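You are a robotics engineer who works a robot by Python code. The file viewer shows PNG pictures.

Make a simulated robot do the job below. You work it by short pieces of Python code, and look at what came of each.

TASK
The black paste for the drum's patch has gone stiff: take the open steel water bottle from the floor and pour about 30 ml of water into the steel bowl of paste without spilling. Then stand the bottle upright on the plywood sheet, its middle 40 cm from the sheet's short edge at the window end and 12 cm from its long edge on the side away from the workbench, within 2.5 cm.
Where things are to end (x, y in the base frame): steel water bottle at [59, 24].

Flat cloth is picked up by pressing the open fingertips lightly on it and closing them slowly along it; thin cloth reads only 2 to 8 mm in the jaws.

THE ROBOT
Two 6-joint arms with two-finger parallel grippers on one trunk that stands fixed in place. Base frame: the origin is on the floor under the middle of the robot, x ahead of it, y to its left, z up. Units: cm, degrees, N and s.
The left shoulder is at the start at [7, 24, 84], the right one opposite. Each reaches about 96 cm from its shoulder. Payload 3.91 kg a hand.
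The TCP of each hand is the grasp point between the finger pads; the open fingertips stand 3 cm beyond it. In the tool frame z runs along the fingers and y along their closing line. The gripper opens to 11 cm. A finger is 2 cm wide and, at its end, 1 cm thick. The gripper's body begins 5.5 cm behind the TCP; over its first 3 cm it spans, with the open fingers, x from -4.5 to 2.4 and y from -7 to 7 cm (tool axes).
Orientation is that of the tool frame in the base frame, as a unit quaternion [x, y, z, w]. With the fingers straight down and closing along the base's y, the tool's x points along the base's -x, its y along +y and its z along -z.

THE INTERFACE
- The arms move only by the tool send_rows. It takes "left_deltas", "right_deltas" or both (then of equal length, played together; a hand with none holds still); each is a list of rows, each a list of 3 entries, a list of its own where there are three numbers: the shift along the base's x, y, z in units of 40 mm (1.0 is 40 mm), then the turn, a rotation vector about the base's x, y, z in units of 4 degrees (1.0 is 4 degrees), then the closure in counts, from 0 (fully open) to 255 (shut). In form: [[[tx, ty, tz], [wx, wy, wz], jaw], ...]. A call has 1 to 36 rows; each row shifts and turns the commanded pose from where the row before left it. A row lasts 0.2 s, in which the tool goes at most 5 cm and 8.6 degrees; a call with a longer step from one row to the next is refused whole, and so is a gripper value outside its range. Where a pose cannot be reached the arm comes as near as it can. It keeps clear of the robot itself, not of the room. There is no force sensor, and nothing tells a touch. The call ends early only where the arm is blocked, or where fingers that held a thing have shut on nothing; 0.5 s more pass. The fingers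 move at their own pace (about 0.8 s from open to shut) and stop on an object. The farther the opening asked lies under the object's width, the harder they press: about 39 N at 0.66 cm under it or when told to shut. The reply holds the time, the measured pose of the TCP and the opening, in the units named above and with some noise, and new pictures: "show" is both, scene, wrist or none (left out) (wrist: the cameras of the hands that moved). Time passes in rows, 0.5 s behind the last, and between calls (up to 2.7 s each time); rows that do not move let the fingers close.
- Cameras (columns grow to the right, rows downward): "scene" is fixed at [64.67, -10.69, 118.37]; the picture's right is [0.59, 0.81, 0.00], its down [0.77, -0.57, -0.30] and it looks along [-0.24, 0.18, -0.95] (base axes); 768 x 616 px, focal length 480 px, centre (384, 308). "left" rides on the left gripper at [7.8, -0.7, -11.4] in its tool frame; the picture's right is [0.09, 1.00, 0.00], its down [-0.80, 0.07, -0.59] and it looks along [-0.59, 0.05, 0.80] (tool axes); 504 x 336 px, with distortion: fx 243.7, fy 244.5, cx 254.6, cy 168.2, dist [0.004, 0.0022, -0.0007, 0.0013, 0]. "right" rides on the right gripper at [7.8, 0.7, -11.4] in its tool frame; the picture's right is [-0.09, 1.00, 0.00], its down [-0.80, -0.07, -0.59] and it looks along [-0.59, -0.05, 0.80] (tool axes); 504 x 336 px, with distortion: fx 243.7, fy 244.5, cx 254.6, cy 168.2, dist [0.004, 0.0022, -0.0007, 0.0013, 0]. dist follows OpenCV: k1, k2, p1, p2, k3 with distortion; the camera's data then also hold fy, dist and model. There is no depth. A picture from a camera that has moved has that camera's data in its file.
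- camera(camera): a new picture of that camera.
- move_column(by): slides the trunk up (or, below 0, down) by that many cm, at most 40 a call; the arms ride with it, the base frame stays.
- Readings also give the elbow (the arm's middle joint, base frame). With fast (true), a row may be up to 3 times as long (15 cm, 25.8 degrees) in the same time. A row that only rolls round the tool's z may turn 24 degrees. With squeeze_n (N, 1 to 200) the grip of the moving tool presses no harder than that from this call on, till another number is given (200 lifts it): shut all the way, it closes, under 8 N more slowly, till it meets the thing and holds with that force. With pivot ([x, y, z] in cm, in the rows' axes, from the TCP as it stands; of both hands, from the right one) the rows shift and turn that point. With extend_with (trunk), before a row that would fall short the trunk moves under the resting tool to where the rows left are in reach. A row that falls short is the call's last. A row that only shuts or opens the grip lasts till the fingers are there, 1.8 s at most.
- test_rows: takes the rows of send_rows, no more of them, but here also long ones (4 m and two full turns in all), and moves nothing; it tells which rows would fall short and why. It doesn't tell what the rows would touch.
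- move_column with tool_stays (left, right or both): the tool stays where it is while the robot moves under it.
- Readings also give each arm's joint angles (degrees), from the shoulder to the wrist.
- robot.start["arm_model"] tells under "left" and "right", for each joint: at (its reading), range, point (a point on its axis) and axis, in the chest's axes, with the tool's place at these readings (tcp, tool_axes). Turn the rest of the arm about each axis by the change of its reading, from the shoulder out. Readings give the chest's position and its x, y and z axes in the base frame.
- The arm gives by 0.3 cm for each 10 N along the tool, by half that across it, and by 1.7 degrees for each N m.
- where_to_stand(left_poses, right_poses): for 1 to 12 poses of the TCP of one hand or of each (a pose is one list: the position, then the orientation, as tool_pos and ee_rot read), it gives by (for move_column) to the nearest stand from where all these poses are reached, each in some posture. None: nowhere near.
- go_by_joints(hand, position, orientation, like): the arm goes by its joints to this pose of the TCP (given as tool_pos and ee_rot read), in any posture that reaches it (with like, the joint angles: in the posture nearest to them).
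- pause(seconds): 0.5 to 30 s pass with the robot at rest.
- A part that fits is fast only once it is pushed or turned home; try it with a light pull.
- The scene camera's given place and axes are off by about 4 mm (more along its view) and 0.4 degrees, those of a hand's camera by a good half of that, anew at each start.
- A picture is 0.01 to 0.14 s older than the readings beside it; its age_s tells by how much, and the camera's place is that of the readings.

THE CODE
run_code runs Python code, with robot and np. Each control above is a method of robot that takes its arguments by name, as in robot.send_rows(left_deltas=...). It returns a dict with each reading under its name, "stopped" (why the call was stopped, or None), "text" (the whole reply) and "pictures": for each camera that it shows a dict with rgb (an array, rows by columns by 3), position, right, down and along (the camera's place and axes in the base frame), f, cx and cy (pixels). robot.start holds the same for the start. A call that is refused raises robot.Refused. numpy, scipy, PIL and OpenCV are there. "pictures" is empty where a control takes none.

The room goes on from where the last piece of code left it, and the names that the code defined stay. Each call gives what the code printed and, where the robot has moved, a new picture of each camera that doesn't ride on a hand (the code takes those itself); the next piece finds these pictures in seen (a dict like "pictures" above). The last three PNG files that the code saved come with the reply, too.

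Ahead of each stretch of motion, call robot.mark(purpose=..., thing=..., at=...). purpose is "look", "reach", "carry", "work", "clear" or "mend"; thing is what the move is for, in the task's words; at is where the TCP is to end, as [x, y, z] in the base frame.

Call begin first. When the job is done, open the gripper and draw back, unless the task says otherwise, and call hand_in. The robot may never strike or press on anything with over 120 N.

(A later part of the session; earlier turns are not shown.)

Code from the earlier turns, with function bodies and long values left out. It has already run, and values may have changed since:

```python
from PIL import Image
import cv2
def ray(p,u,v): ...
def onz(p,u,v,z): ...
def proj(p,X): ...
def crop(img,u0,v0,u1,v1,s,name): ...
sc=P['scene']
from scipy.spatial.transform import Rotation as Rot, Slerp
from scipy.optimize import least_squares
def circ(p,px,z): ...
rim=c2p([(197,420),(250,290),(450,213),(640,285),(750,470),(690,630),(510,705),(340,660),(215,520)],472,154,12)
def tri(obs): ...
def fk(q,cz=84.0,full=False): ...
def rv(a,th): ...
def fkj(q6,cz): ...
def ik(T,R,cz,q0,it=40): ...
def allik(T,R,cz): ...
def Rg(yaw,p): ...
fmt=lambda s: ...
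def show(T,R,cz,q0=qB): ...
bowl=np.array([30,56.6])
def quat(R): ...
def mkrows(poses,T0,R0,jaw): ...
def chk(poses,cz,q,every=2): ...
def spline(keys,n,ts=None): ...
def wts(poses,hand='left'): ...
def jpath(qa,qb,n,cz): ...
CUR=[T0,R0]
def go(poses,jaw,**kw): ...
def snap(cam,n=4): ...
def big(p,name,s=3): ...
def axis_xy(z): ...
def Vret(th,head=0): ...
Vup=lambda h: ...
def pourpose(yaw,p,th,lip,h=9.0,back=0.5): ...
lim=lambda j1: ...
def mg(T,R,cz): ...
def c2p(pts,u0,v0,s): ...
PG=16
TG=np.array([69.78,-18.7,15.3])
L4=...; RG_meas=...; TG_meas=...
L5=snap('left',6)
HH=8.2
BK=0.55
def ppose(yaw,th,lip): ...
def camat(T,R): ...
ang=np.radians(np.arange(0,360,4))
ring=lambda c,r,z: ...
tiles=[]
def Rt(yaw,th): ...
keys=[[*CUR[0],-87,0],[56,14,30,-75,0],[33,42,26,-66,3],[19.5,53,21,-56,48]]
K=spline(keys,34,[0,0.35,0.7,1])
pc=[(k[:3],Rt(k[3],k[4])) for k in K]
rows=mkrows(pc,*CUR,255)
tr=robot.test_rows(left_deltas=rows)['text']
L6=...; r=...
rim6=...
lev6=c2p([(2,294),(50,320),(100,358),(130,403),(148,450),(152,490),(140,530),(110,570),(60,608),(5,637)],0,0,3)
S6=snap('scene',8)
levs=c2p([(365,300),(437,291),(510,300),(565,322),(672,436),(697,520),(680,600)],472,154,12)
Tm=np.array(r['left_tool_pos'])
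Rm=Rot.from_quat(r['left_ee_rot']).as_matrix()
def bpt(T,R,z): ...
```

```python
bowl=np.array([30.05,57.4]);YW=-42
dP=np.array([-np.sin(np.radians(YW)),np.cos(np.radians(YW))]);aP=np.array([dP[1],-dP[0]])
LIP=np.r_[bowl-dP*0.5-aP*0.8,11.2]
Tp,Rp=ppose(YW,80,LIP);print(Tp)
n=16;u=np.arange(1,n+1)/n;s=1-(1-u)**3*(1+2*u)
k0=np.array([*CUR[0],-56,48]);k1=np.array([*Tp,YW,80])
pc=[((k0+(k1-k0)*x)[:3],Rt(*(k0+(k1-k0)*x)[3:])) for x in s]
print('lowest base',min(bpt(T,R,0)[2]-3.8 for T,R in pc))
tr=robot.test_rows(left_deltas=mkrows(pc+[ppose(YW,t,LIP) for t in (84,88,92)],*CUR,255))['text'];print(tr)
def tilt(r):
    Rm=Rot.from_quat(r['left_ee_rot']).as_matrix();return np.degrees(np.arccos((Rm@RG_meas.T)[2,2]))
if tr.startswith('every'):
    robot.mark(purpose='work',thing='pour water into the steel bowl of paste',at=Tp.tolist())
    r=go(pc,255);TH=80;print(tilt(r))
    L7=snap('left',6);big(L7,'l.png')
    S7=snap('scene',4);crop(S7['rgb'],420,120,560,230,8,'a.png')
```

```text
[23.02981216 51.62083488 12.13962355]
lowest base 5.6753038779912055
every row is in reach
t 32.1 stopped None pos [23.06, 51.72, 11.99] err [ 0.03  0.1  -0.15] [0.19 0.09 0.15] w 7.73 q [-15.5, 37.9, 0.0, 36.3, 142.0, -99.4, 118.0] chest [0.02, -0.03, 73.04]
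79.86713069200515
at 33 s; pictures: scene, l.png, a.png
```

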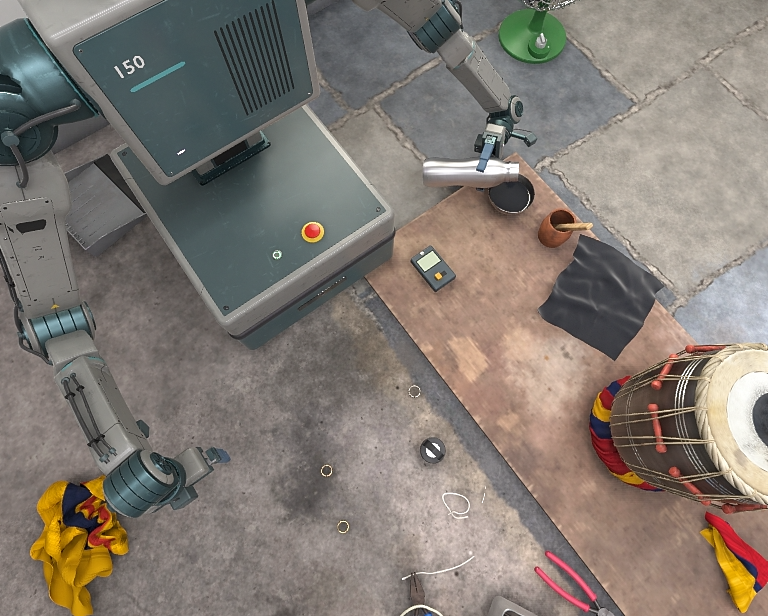

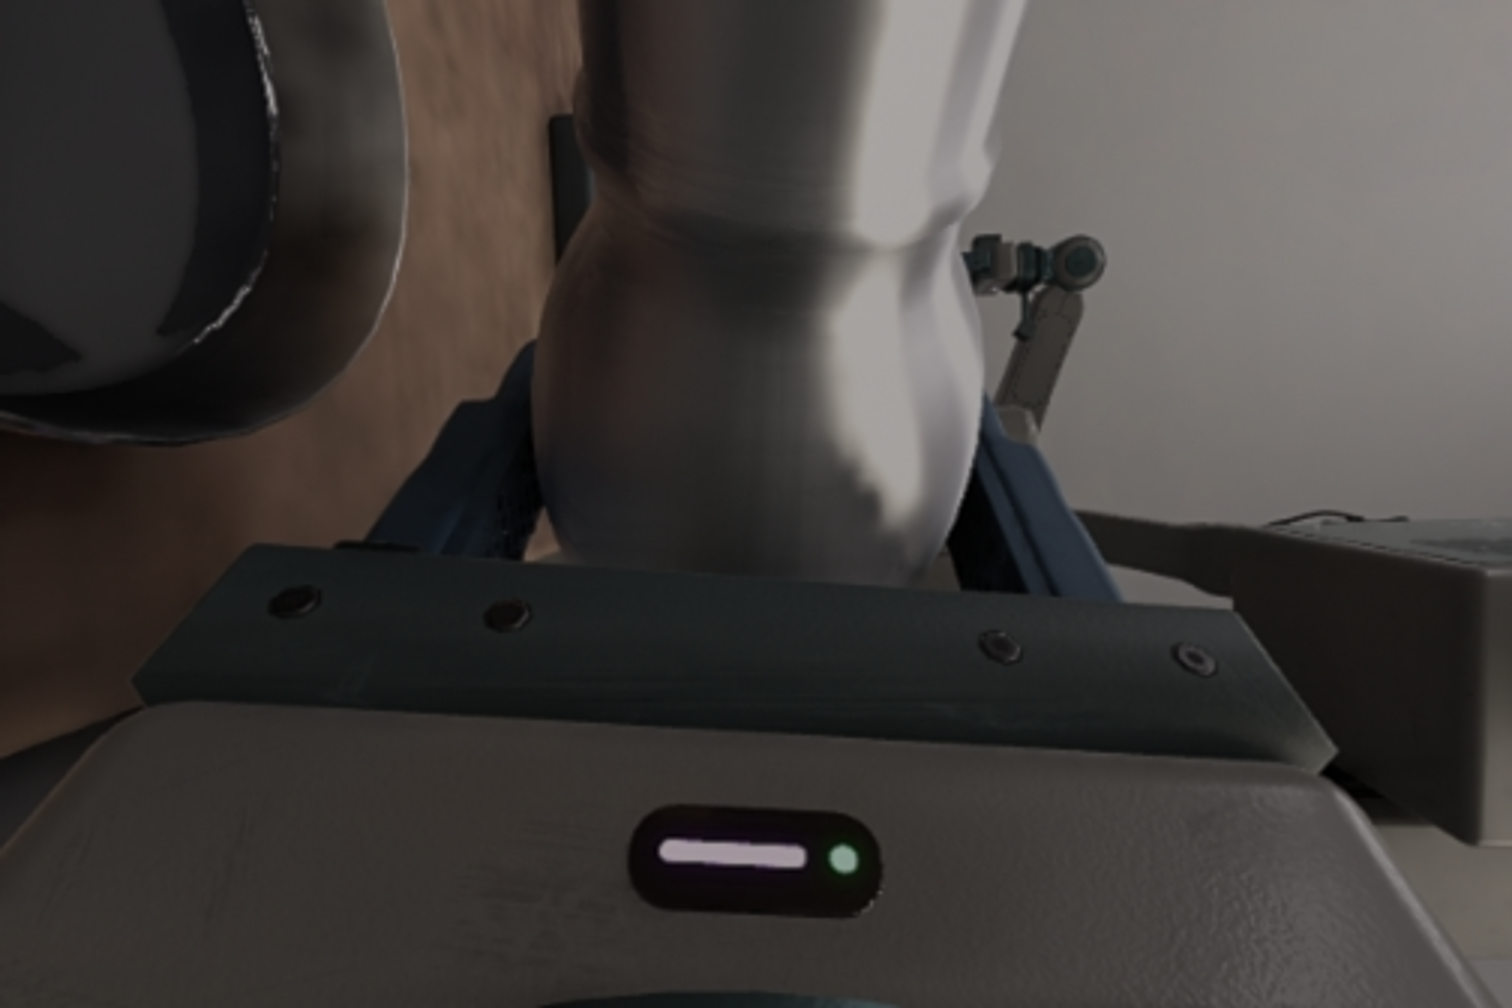

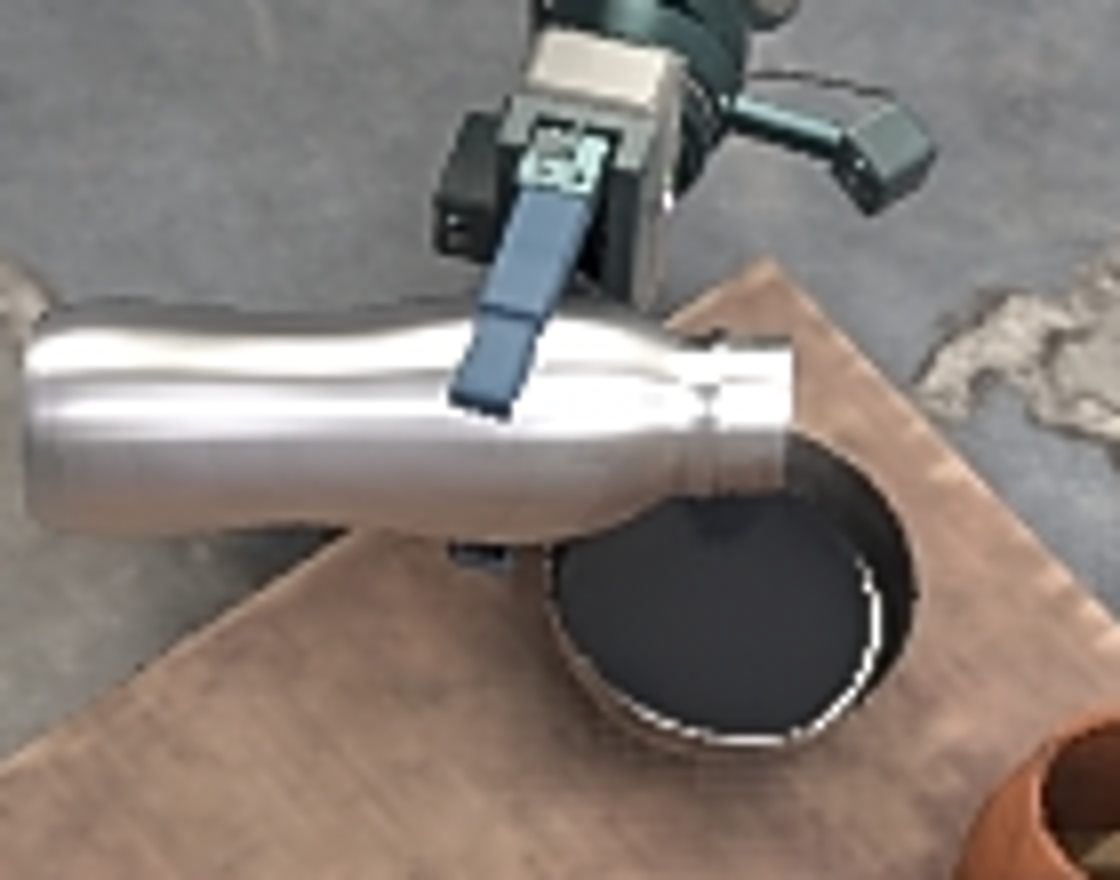

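```python
from scipy.ndimage import map_coordinates,gaussian_filter1d
rim7=c2p([(386,5),(400,70),(409,160),(404,245),(381,325),(340,378),(300,409),(240,435),(160,443),(80,438),(5,423)],0,0,3)+.5
lev7=c2p([(251,5),(267,60),(277,120),(276,190),(264,262),(243,300),(200,342),(150,372),(80,392)],0,0,3)+.5
def jfit(obs,x0):
    f=lambda a:np.concatenate([[np.hypot(*(onz(p,u,v,a[3])[:2]-a[:2]))-a[2] for u,v in px] for p,px in obs])
    o=least_squares(f,x0);return o.x.round(2),np.abs(o.fun).max().round(2)
RF=jfit([(L6,rim6+.5),(L7,rim7)],[30,57.4,6.1,5.1]);LF=jfit([(L6,lev6+.5),(L7,lev7)],[30,57.4,5.4,2.7]);print(RF,LF)
for z in [4.6,4.9,5.2]: print(z,circ(L7,rim7,z))
cR=circ(L7,rim7,RF[0][3])[0];print(cR)
for z in [2.0,2.3,2.6,2.9]:print(z,[round(np.hypot(*(onz(L7,u,v,z)[:2]-cR[:2])),2).item() for u,v in lev7])
print([round(np.degrees(np.arctan2(*(onz(L7,u,v,2.6)[:2]-cR[:2])[::-1]))) for u,v in lev7],L7['position'])
ZR=RF[0][3];ZL=LF[0][3];RL=LF[0][2]
zs=np.arange(1.6,6.0,0.01);az=np.radians(np.arange(-150,-45,0.25))
def unwrap(p):
    rr=RL+(cR[2]-RL)*(zs-ZL)/(ZR-ZL)
    X=np.stack([cR[0]+rr[:,None]*np.cos(az),cR[1]+rr[:,None]*np.sin(az),zs[:,None]+0*az],-1)
    uv=proj(p,X.reshape(-1,3))-.5
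    return np.stack([map_coordinates(p['rgb'][...,c].astype(float),[uv[:,1],uv[:,0]],order=3).reshape(len(zs),len(az)) for c in range(3)],-1)
def sheet(ps,name='u.png'):
    im=np.hstack([np.clip((unwrap(p)-15)*2.6,0,255)[::-1] for p in ps]).astype(np.uint8).copy()
    for z in np.arange(2,6,0.5):
        y=int(round((zs[-1]-z)*100))
        for k in range(len(ps)): cv2.line(im,(k*len(az),y),(k*len(az)+14,y),(0,255,0),1)
        cv2.putText(im,str(z),(16,y+4),0,0.4,(0,255,0))
    Image.fromarray(im).save(name)
sheet([L6,L7])
```

```text
(array([30.01, 57.66,  6.11,  5.48]), np.float64(0.14)) (array([29.93, 57.55,  5.26,  3.42]), np.float64(0.16))
4.6 (array([30.55, 56.65,  6.66]), np.float64(0.04))
4.9 (array([30.31, 56.96,  6.43]), np.float64(0.04))
5.2 (array([30.06, 57.26,  6.2 ]), np.float64(0.04))
[29.83 57.55  5.99]
2.0 [7.34, 7.32, 7.2, 6.94, 6.73, 6.48, 6.11, 5.84, 5.57]
2.3 [6.89, 6.87, 6.78, 6.56, 6.41, 6.2, 5.9, 5.7, 5.49]
2.6 [6.43, 6.43, 6.36, 6.18, 6.09, 5.94, 5.7, 5.56, 5.43]
2.9 [5.97, 5.99, 5.94, 5.81, 5.79, 5.68, 5.52, 5.45, 5.37]
[-67, -75, -85, -98, -112, -122, -136, -148, -160] [23.46       65.49       13.27666667]
at 33 s; pictures: u.png
```

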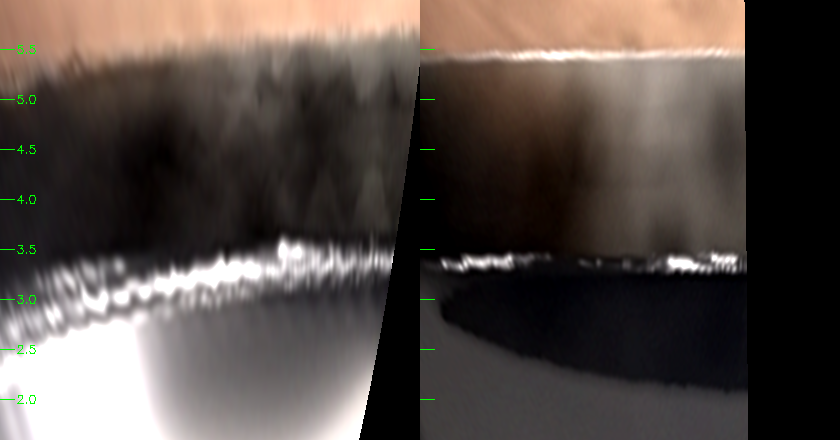

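```python
zc=np.arange(0.3,6.3,0.01);azc=np.radians(np.arange(-108,-73,0.5))
def cyl(p):
    X=np.stack([cR[0]+cR[2]*np.cos(azc)+0*zc[:,None],cR[1]+cR[2]*np.sin(azc)+0*zc[:,None],zc[:,None]+0*azc],-1)
    uv=proj(p,X.reshape(-1,3))-.5
    return np.stack([map_coordinates(p['rgb'][...,c].astype(float),[uv[:,1],uv[:,0]],order=1,mode='nearest').reshape(len(zc),len(azc)) for c in range(3)],-1)
def gauge(p):
    C=cyl(p);out=[]
    for k in range(0,70,10):
        c=C[:,k:k+10].mean(1)
        red=gaussian_filter1d(c[:,0]-c[:,2],7,order=1);zr=zc[np.argmax(red*(zc>4.9)*(zc<6.1))]
        g=gaussian_filter1d(c.mean(1),6,order=1);zm=zc[np.argmin(g*(zc>zr-4.8)*(zc<zr-2.9))]
        out.append((zr,zm))
    out=np.array(out);d=(out[:,0]-out[:,1])/2
    return np.median(d),d.std(),out[:,0].mean()
G0=gauge(L7);print(G0)
LOG=[]
def read(r,n=2):
    p=snap('left',n);s=snap('scene',1);g=gauge(p);ml=(G0[0]-g[0])*93
    df=np.abs(s['rgb'][185:204,508:526].astype(float)-S7['rgb'][185:204,508:526]).mean(2)
    LOG.append((r['time'],TH,ml,p,s))
    print('t',r['time'],'TH',round(TH,2),'meas',round(tilt(r),2),'ml',round(ml,1),'sd',round(g[1]*93,1),'rim',round(g[2],2),'scene diff',round(df.max()),(df>18).sum())
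    return ml,g[1]*93,(df>18).sum()
def tiltto(th,n):
    global TH
    poses=[ppose(YW,t,LIP) for t in np.linspace(TH,th,n+1)[1:]]
    r=robot.send_rows(left_deltas=mkrows(poses,*CUR,255));CUR[0],CUR[1]=poses[-1];TH=th
    if r['stopped']:print(r['stopped'])
    return r
for th,n in [(81.2,3),(82.2,3),(83.0,3)]:
    r=tiltto(th,n);ml,sd,nd=read(r)
    if ml>4 or nd>5:break
big(LOG[-1][3],'l.png',2);crop(LOG[-1][4]['rgb'],470,150,550,230,10,'a.png');sheet([L7,LOG[-1][3]])
```

```text
(np.float64(2.180000000000002), np.float64(0.006998542122237768), np.float64(5.481428571428576))
t 33.9 TH 81.2 meas 80.95 ml 0.5 sd 1.2 rim 5.66 scene diff 6 0
t 34.9 TH 82.2 meas 81.89 ml 2.3 sd 0.9 rim 5.53 scene diff 5 0
t 36.0 TH 83.0 meas 83.2 ml 1.9 sd 0.8 rim 5.46 scene diff 9 0
at 36 s; pictures: scene, l.png, a.png, u.png
```

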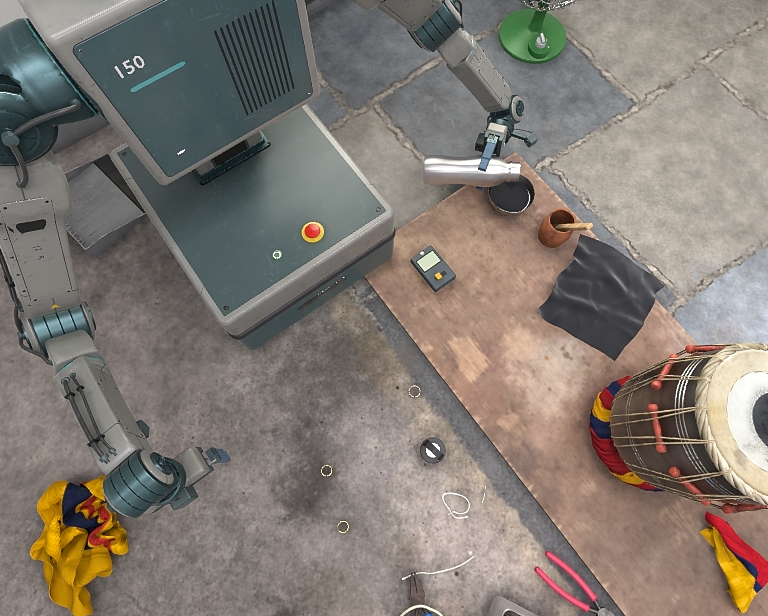

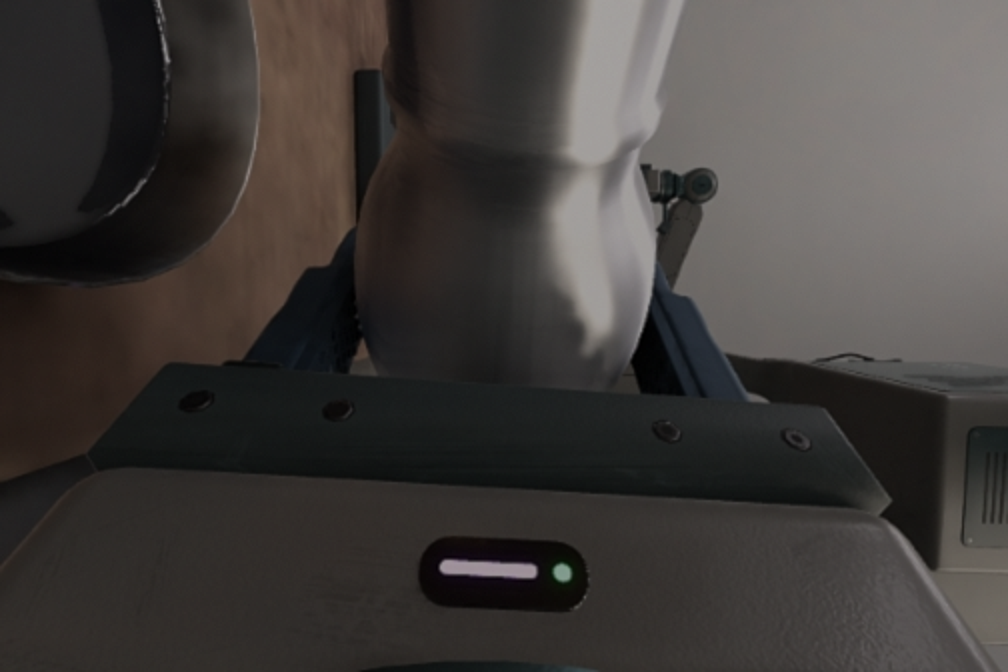

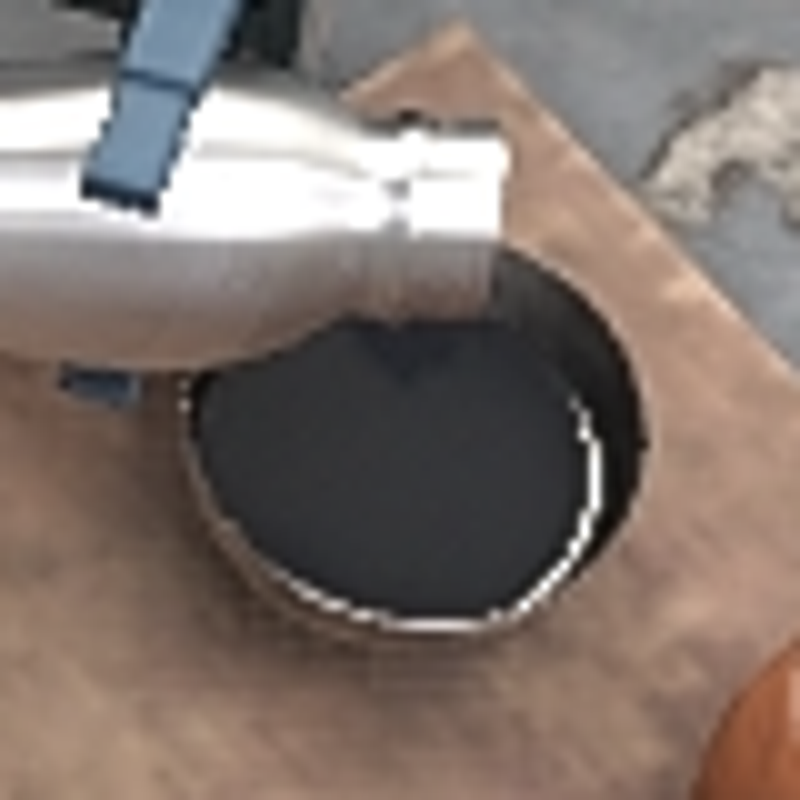

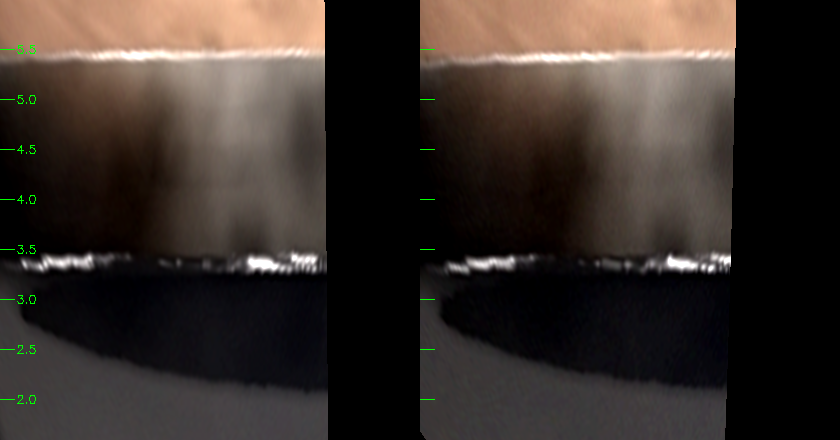

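```python
azc=np.radians(np.arange(-111,-76,0.5))
G0=(np.mean([gauge(p)[0] for p in [L7]+[l[3] for l in LOG]]),)
print(G0)
while TH<87.4:
    r=tiltto(TH+0.5,4);ml,sd,nd=read(r)
    if ml>3.5 or nd>3:break
if ml>22:
    r=tiltto(TH-3,2);read(r)
big(LOG[-1][3],'l.png',2);crop(LOG[-1][4]['rgb'],470,150,550,230,10,'a.png');sheet([L7,LOG[-1][3]])
```

```text
(np.float64(2.171250000000002),)
t 37.6 TH 83.5 meas 83.07 ml 0.1 sd 0.7 rim 5.55 scene diff 10 0
t 38.6 TH 84.0 meas 83.74 ml 2.0 sd 1.1 rim 5.58 scene diff 9 0
t 39.8 TH 84.5 meas 84.28 ml 0.6 sd 0.9 rim 5.59 scene diff 6 0
t 41.2 TH 85.0 meas 84.98 ml 0.1 sd 0.8 rim 5.62 scene diff 9 0
t 42.3 TH 85.5 meas 85.36 ml 0.6 sd 0.9 rim 5.5 scene diff 11 0
t 43.4 TH 86.0 meas 85.63 ml -20.3 sd 30.2 rim 5.58 scene diff 202 90
at 44 s; pictures: scene, l.png, a.png, u.png
```

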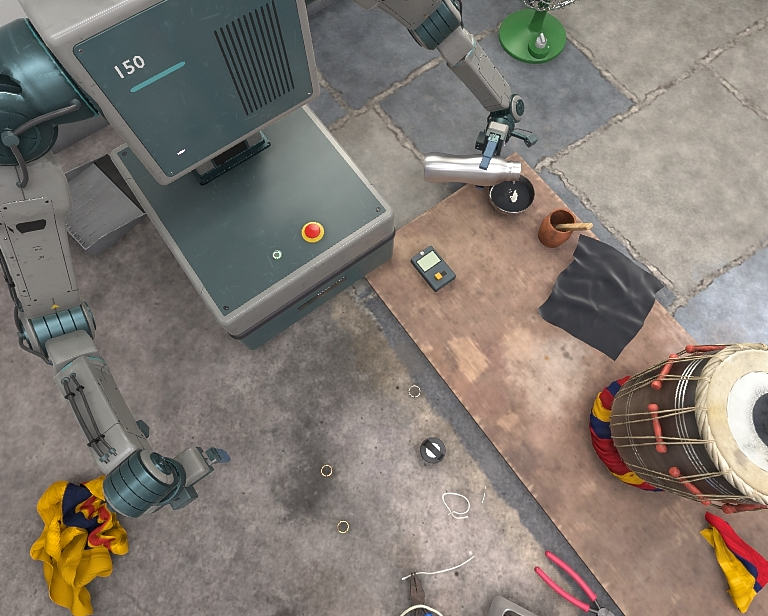

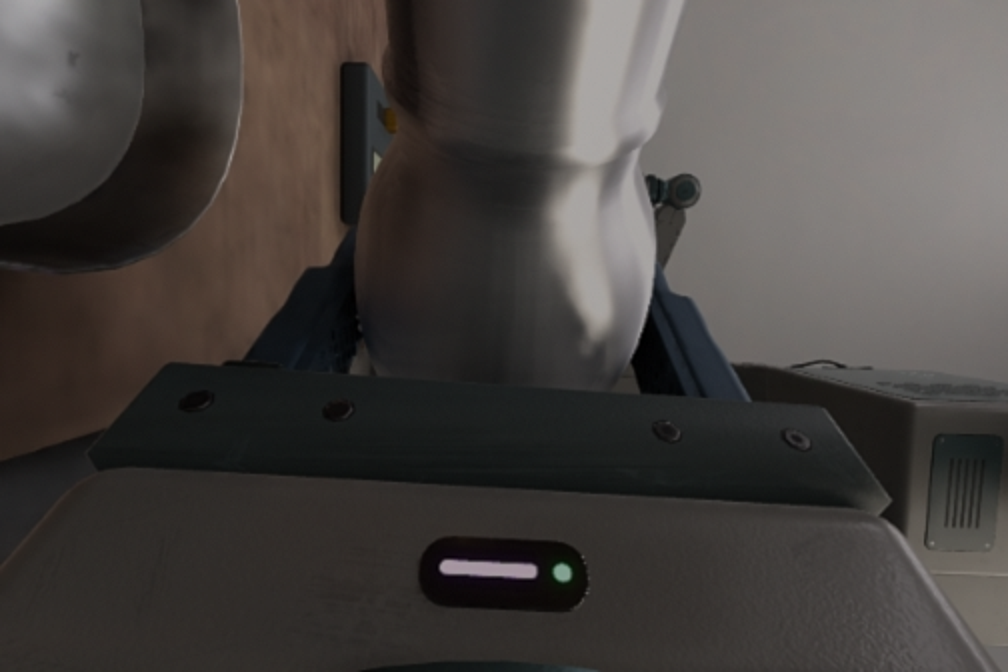

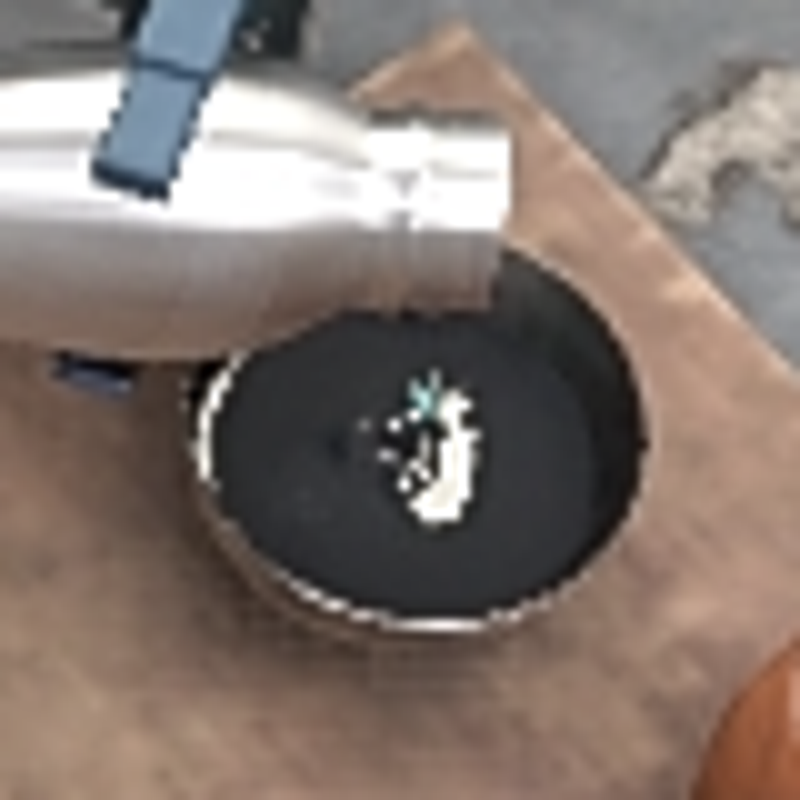

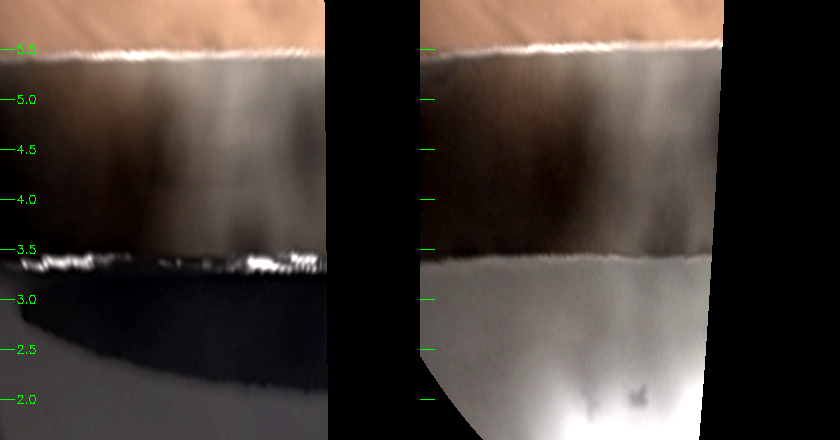

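```python
def egauge(p):
    U=unwrap(p);out=[]
    for k in range(50,170,20):
        c=U[:,k:k+20].mean(1)
        g=gaussian_filter1d(c.mean(1),4,order=1);zr=zs[np.argmax(g*(zs>5.0)*(zs<5.9))]
        ch=(c[:,0]-c[:,2])/(c[:,0]+c[:,2]+1)
        g=gaussian_filter1d(ch,6,order=1);ze=zs[np.argmax(g*(zs>zr-2.3)*(zs<zr-1.2))]
        out.append(zr-ze)
    return np.median(out),np.std(out)
print([np.round(egauge(l[3]),2).tolist() for l in LOG])
E0=np.mean([egauge(l[3])[0] for l in LOG[3:-1]])
def read2(t=None):
    p=snap('left',1);s=snap('scene',1);e=egauge(p);g=gauge(p)
    df=np.abs(s['rgb'][185:204,508:526].astype(float)-S7['rgb'][185:204,508:526]).mean(2)
    me=(E0-e[0])*93;mm=(G0[0]-g[0])*93;nd=(df>25).sum()
    LOG.append((t,TH,me,p,s));print('t',t,'TH',round(TH,2),'edge ml',round(me,1),round(e[1]*93,1),'mirror ml',round(mm,1),round(g[1]*93,1),'nd',nd)
    return me,e[1]*93,mm,g[1]*93,nd
o=read2()
if o[0]>22 and o[1]<8 and o[4]>3:
    r=tiltto(TH-3,2);read2(r['time'])
big(LOG[-1][3],'l.png',2);crop(LOG[-1][4]['rgb'],470,150,550,230,10,'a.png');sheet([LOG[8][3],LOG[9][3],LOG[-1][3]])
```

```text
[[1.95, 0.02], [1.93, 0.02], [1.91, 0.02], [1.93, 0.02], [1.91, 0.03], [1.94, 0.02], [1.93, 0.02], [1.94, 0.02], [2.0, 0.01]]
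t None TH 86.0 edge ml 18.9 5.9 mirror ml 56.4 4.2 nd 131
at 46 s; pictures: l.png, a.png, u.png
```

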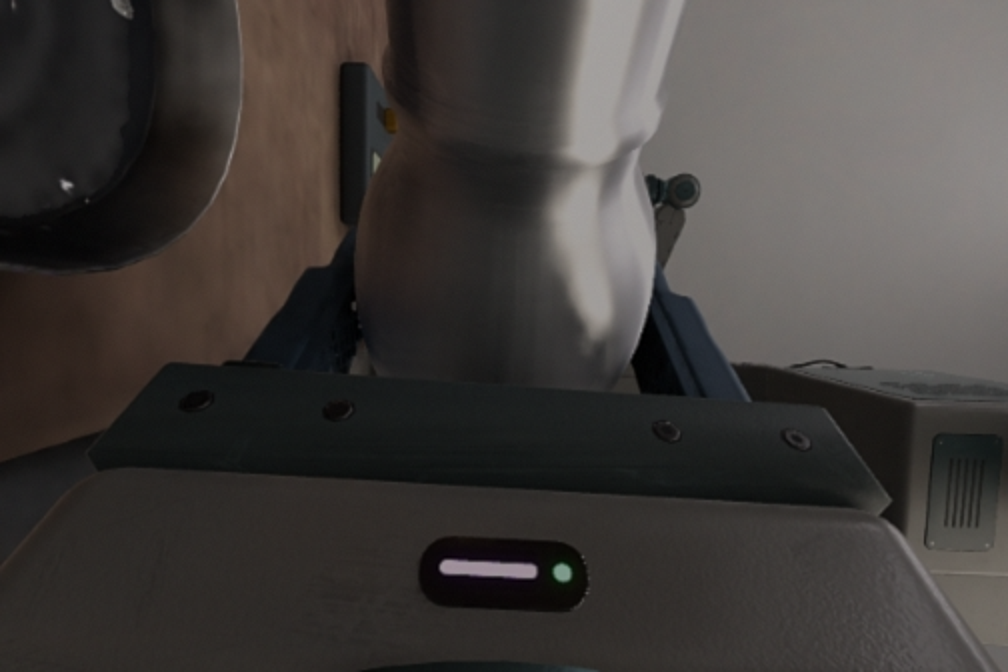

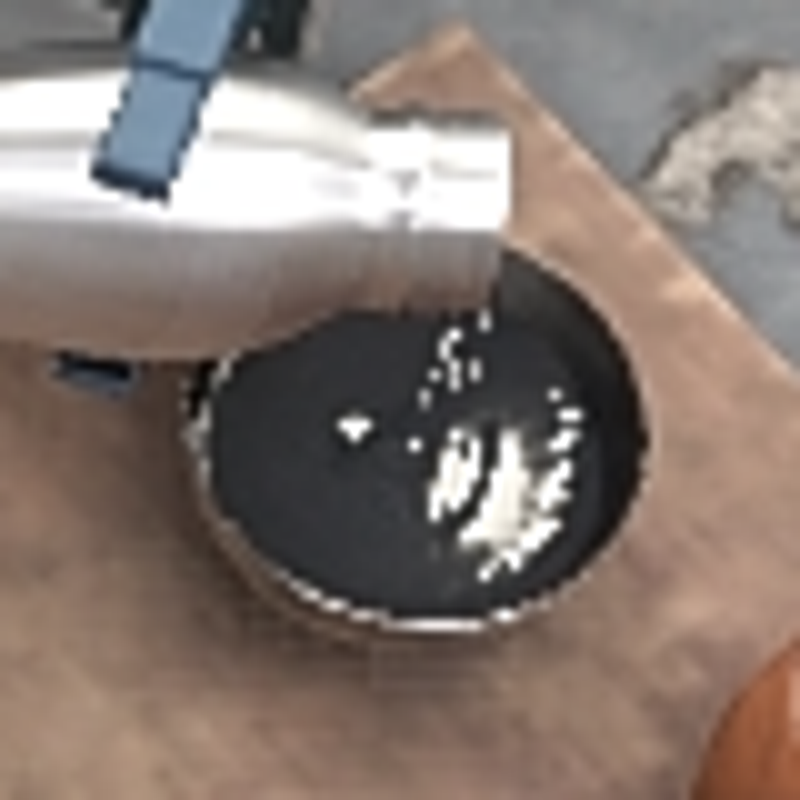

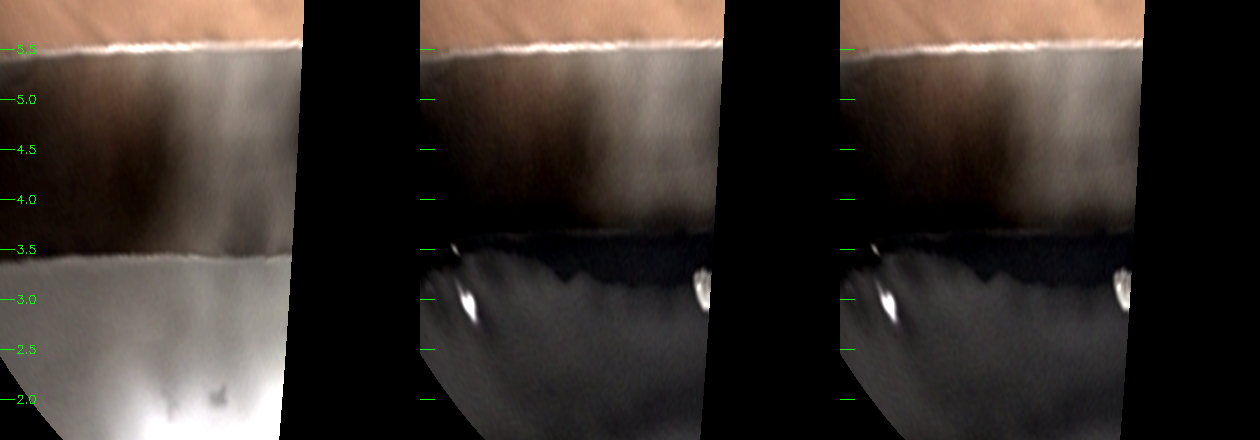

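```python
o=read2()
r=tiltto(82,2);read2(r['time'])
r=robot.pause(seconds=2);read2(r['time'])
big(LOG[-1][3],'l.png',2)
Image.fromarray(np.hstack([l[4]['rgb'][150:230,470:550] for l in LOG[-3:]])).resize((1440,480),Image.BICUBIC).save('a.png')
sheet([LOG[7][3]]+[l[3] for l in LOG[-3:]])
```

```text
t None TH 86.0 edge ml 15.6 18.3 mirror ml 39.2 2.9 nd 40
t 50.2 TH 82 edge ml 13.8 6.8 mirror ml 34.5 5.3 nd 43
t 52.4 TH 82 edge ml 19.3 2.1 mirror ml 15.9 0.9 nd 0
at 52 s; pictures: scene, l.png, a.png, u.png
```

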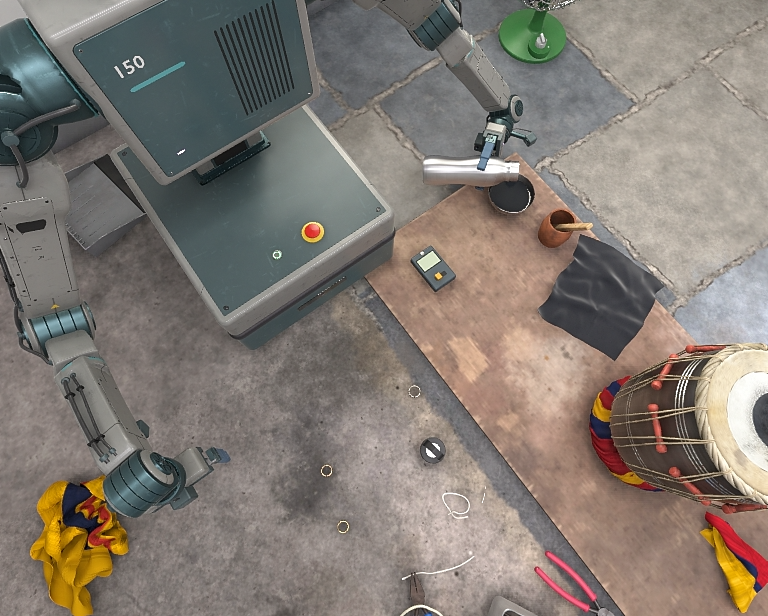

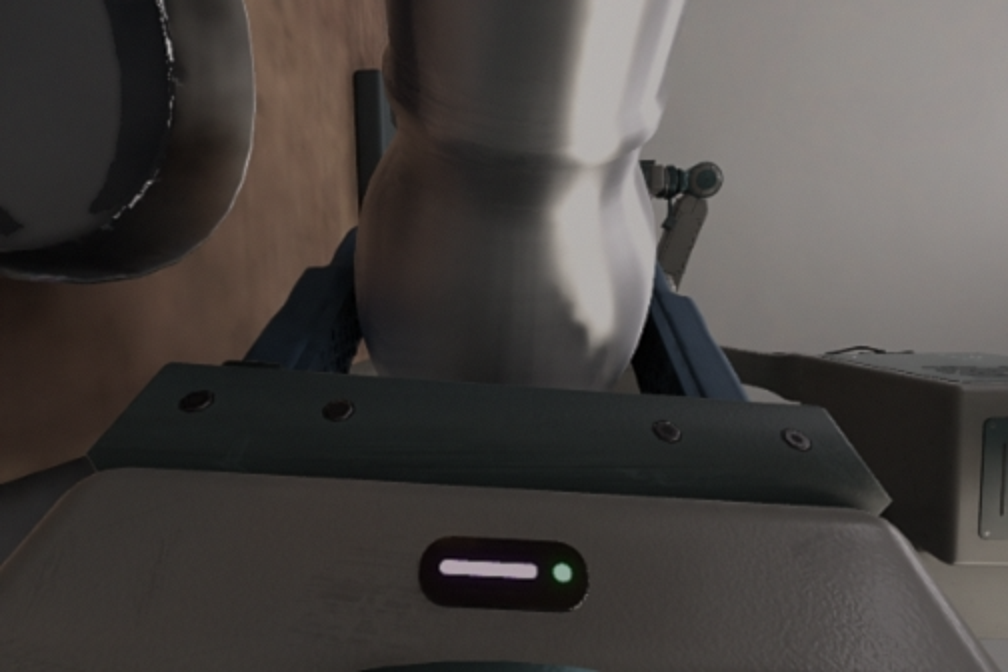

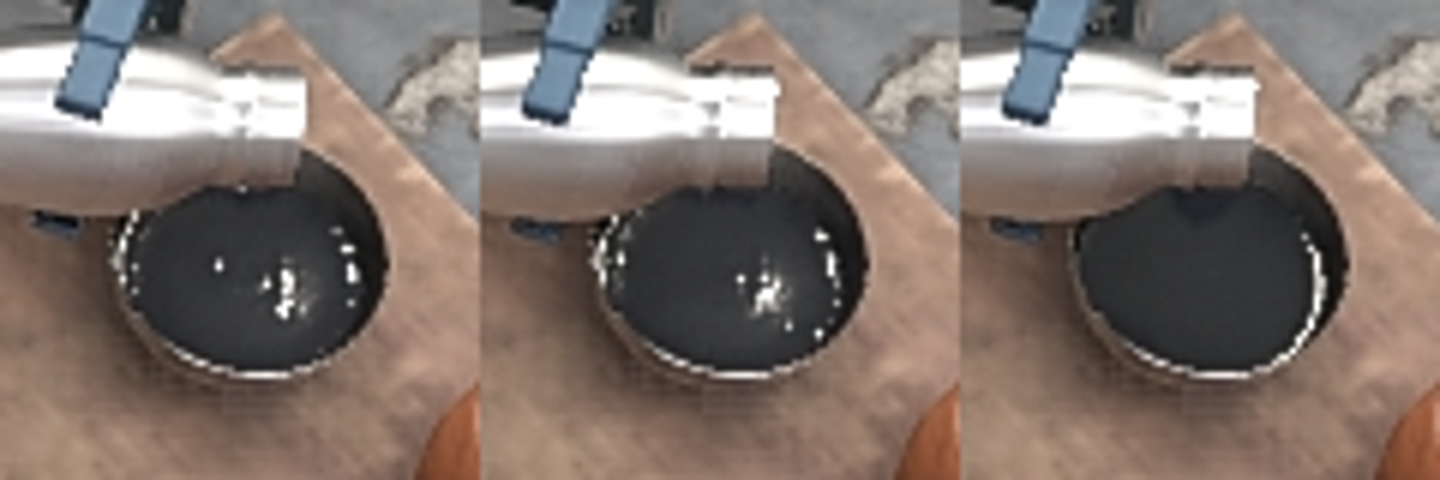

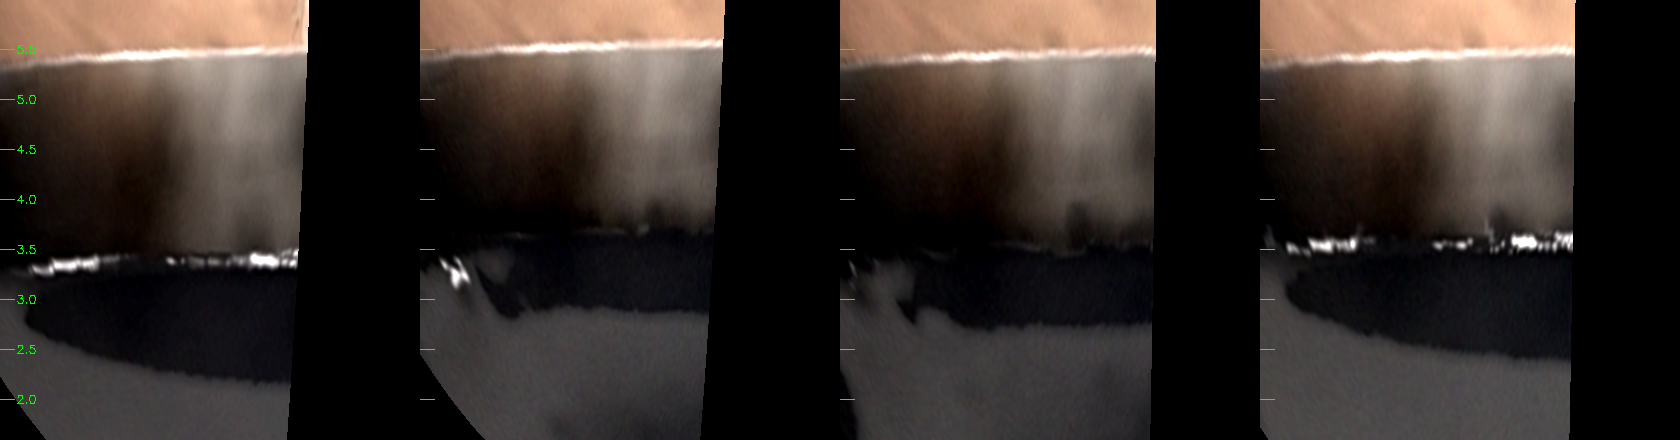

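```python
p=snap('left',8);print('calm',(G0[0]-gauge(p)[0])*93,(E0-egauge(p)[0])*93);LC1=p
def camtilt(p):
    M=np.stack([p['right'],p['down'],p['along']],1);M4=np.stack([L4['right'],L4['down'],L4['along']],1)
    return np.degrees(np.arccos((M@M4.T)[2,2]))
print([(l[1],round(camtilt(l[3]),2)) for l in LOG])
ths=[82.7,83.5,84.3,84.9,85.4,85.75,86.0,86.2,86.33,86.4]
poses=[ppose(YW,t,LIP) for t in ths]
robot.mark(purpose='work',thing='pour water into the steel bowl of paste',at=poses[-1][0].tolist())
r=go(poses,255);TH=86.4
o=read2(r['time']);print(camtilt(snap('left',6)))
for i in range(6):
    r=robot.pause(seconds=1.2);o=read2(r['time'])
    if o[0]>34 and o[1]<6 and o[4]>3:
        r=tiltto(82,2);read2(r['time']);break
    if o[4]==0:break
big(LOG[-1][3],'l.png',2)
Image.fromarray(np.hstack([l[4]['rgb'][150:230,470:550] for l in LOG[-3:]])).resize((1440,480),Image.BICUBIC).save('a.png')
sheet([LOG[7][3]]+[l[3] for l in LOG[-3:]])
```

```text
calm 15.461250000000021 17.484000000000037
[(81.2, np.float64(80.87)), (82.2, np.float64(81.71)), (83.0, np.float64(82.95)), (83.5, np.float64(82.96)), (84.0, np.float64(83.54)), (84.5, np.float64(84.16)), (85.0, np.float64(84.85)), (85.5, np.float64(85.3)), (86.0, np.float64(85.48)), (86.0, np.float64(85.46)), (86.0, np.float64(85.46)), (82, np.float64(81.57)), (82, np.float64(81.59))]
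t 54.4 stopped None pos [23.17, 51.6, 13.04] err [ 0.03 -0.14 -0.04] [ 0.38 -0.35  0.3 ] w 7.73 q [-16.3, 38.2, 0.0, 37.8, 143.7, -100.3, 124.5] chest [0.02, -0.03, 73.04]
t 54.4 TH 86.4 edge ml 17.5 2.4 mirror ml 14.1 1.1 nd 0
85.77781996485321
t 56.0 TH 86.4 edge ml 24.9 0.9 mirror ml 65.7 22.3 nd 7
t 57.4 TH 86.4 edge ml 26.3 0.8 mirror ml 38.7 20.4 nd 16
t 58.8 TH 86.4 edge ml 28.6 1.2 mirror ml 51.3 30.0 nd 0
at 59 s; pictures: scene, l.png, a.png, u.png
```

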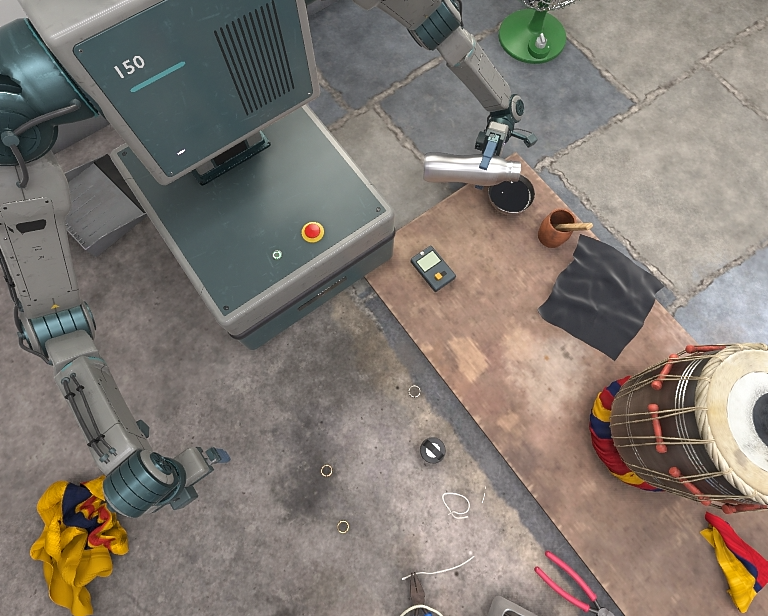

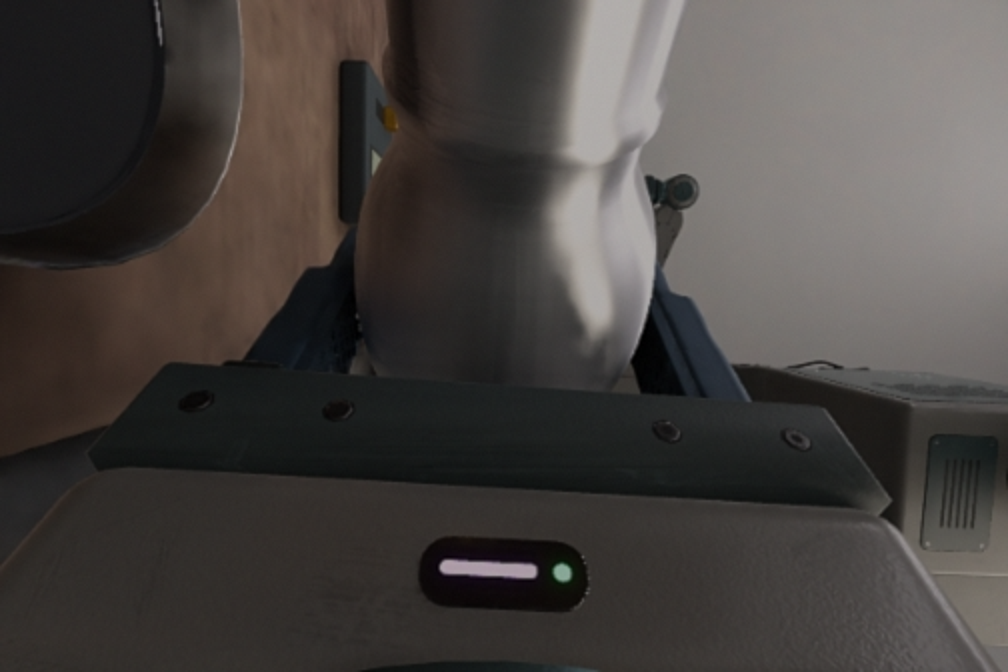

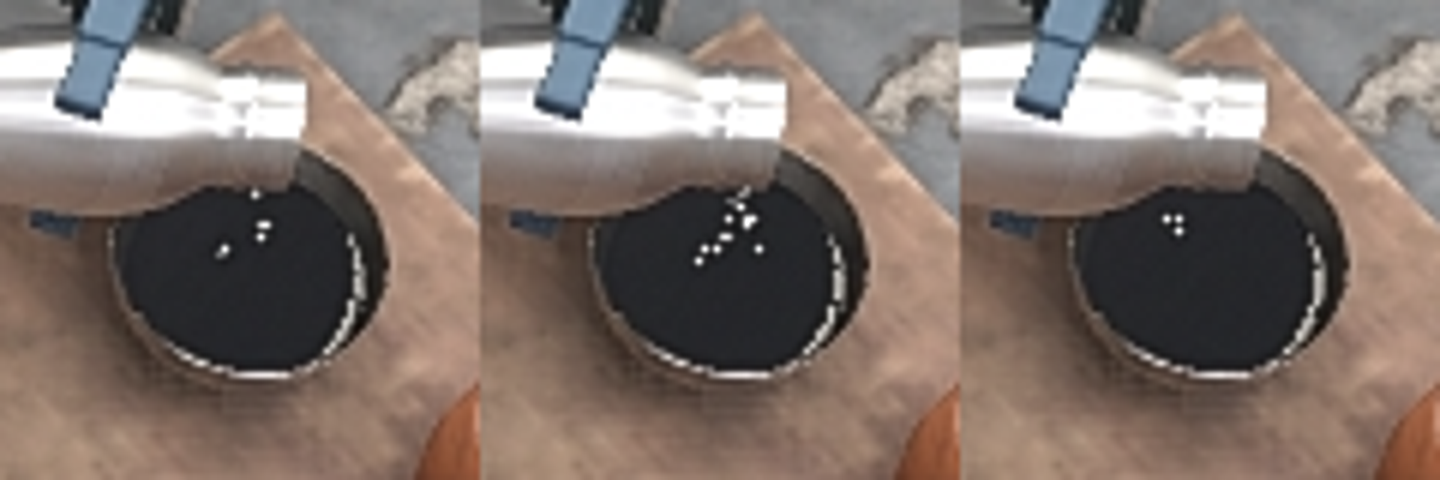

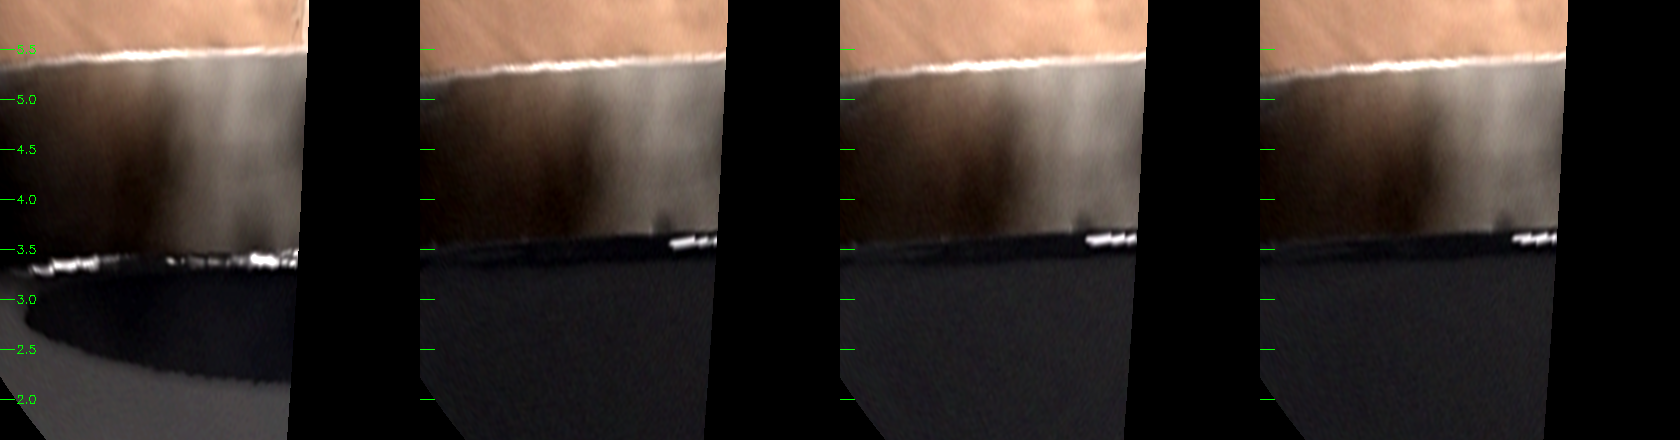

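```python
o=read2()
p=snap('left',4);print('calm',(G0[0]-gauge(p)[0])*93,(E0-egauge(p)[0])*93,camtilt(p))
big(p,'l.png',2);crop(LOG[-1][4]['rgb'],450,140,550,230,10,'a.png')
sheet([LOG[7][3],LC1,LOG[-2][3],p])
```

```text
t None TH 86.4 edge ml 30.0 0.7 mirror ml 28.9 29.1 nd 1
calm 55.45125000000006 30.039000000000016 85.78053551048056
at 61 s; pictures: l.png, a.png, u.png
```

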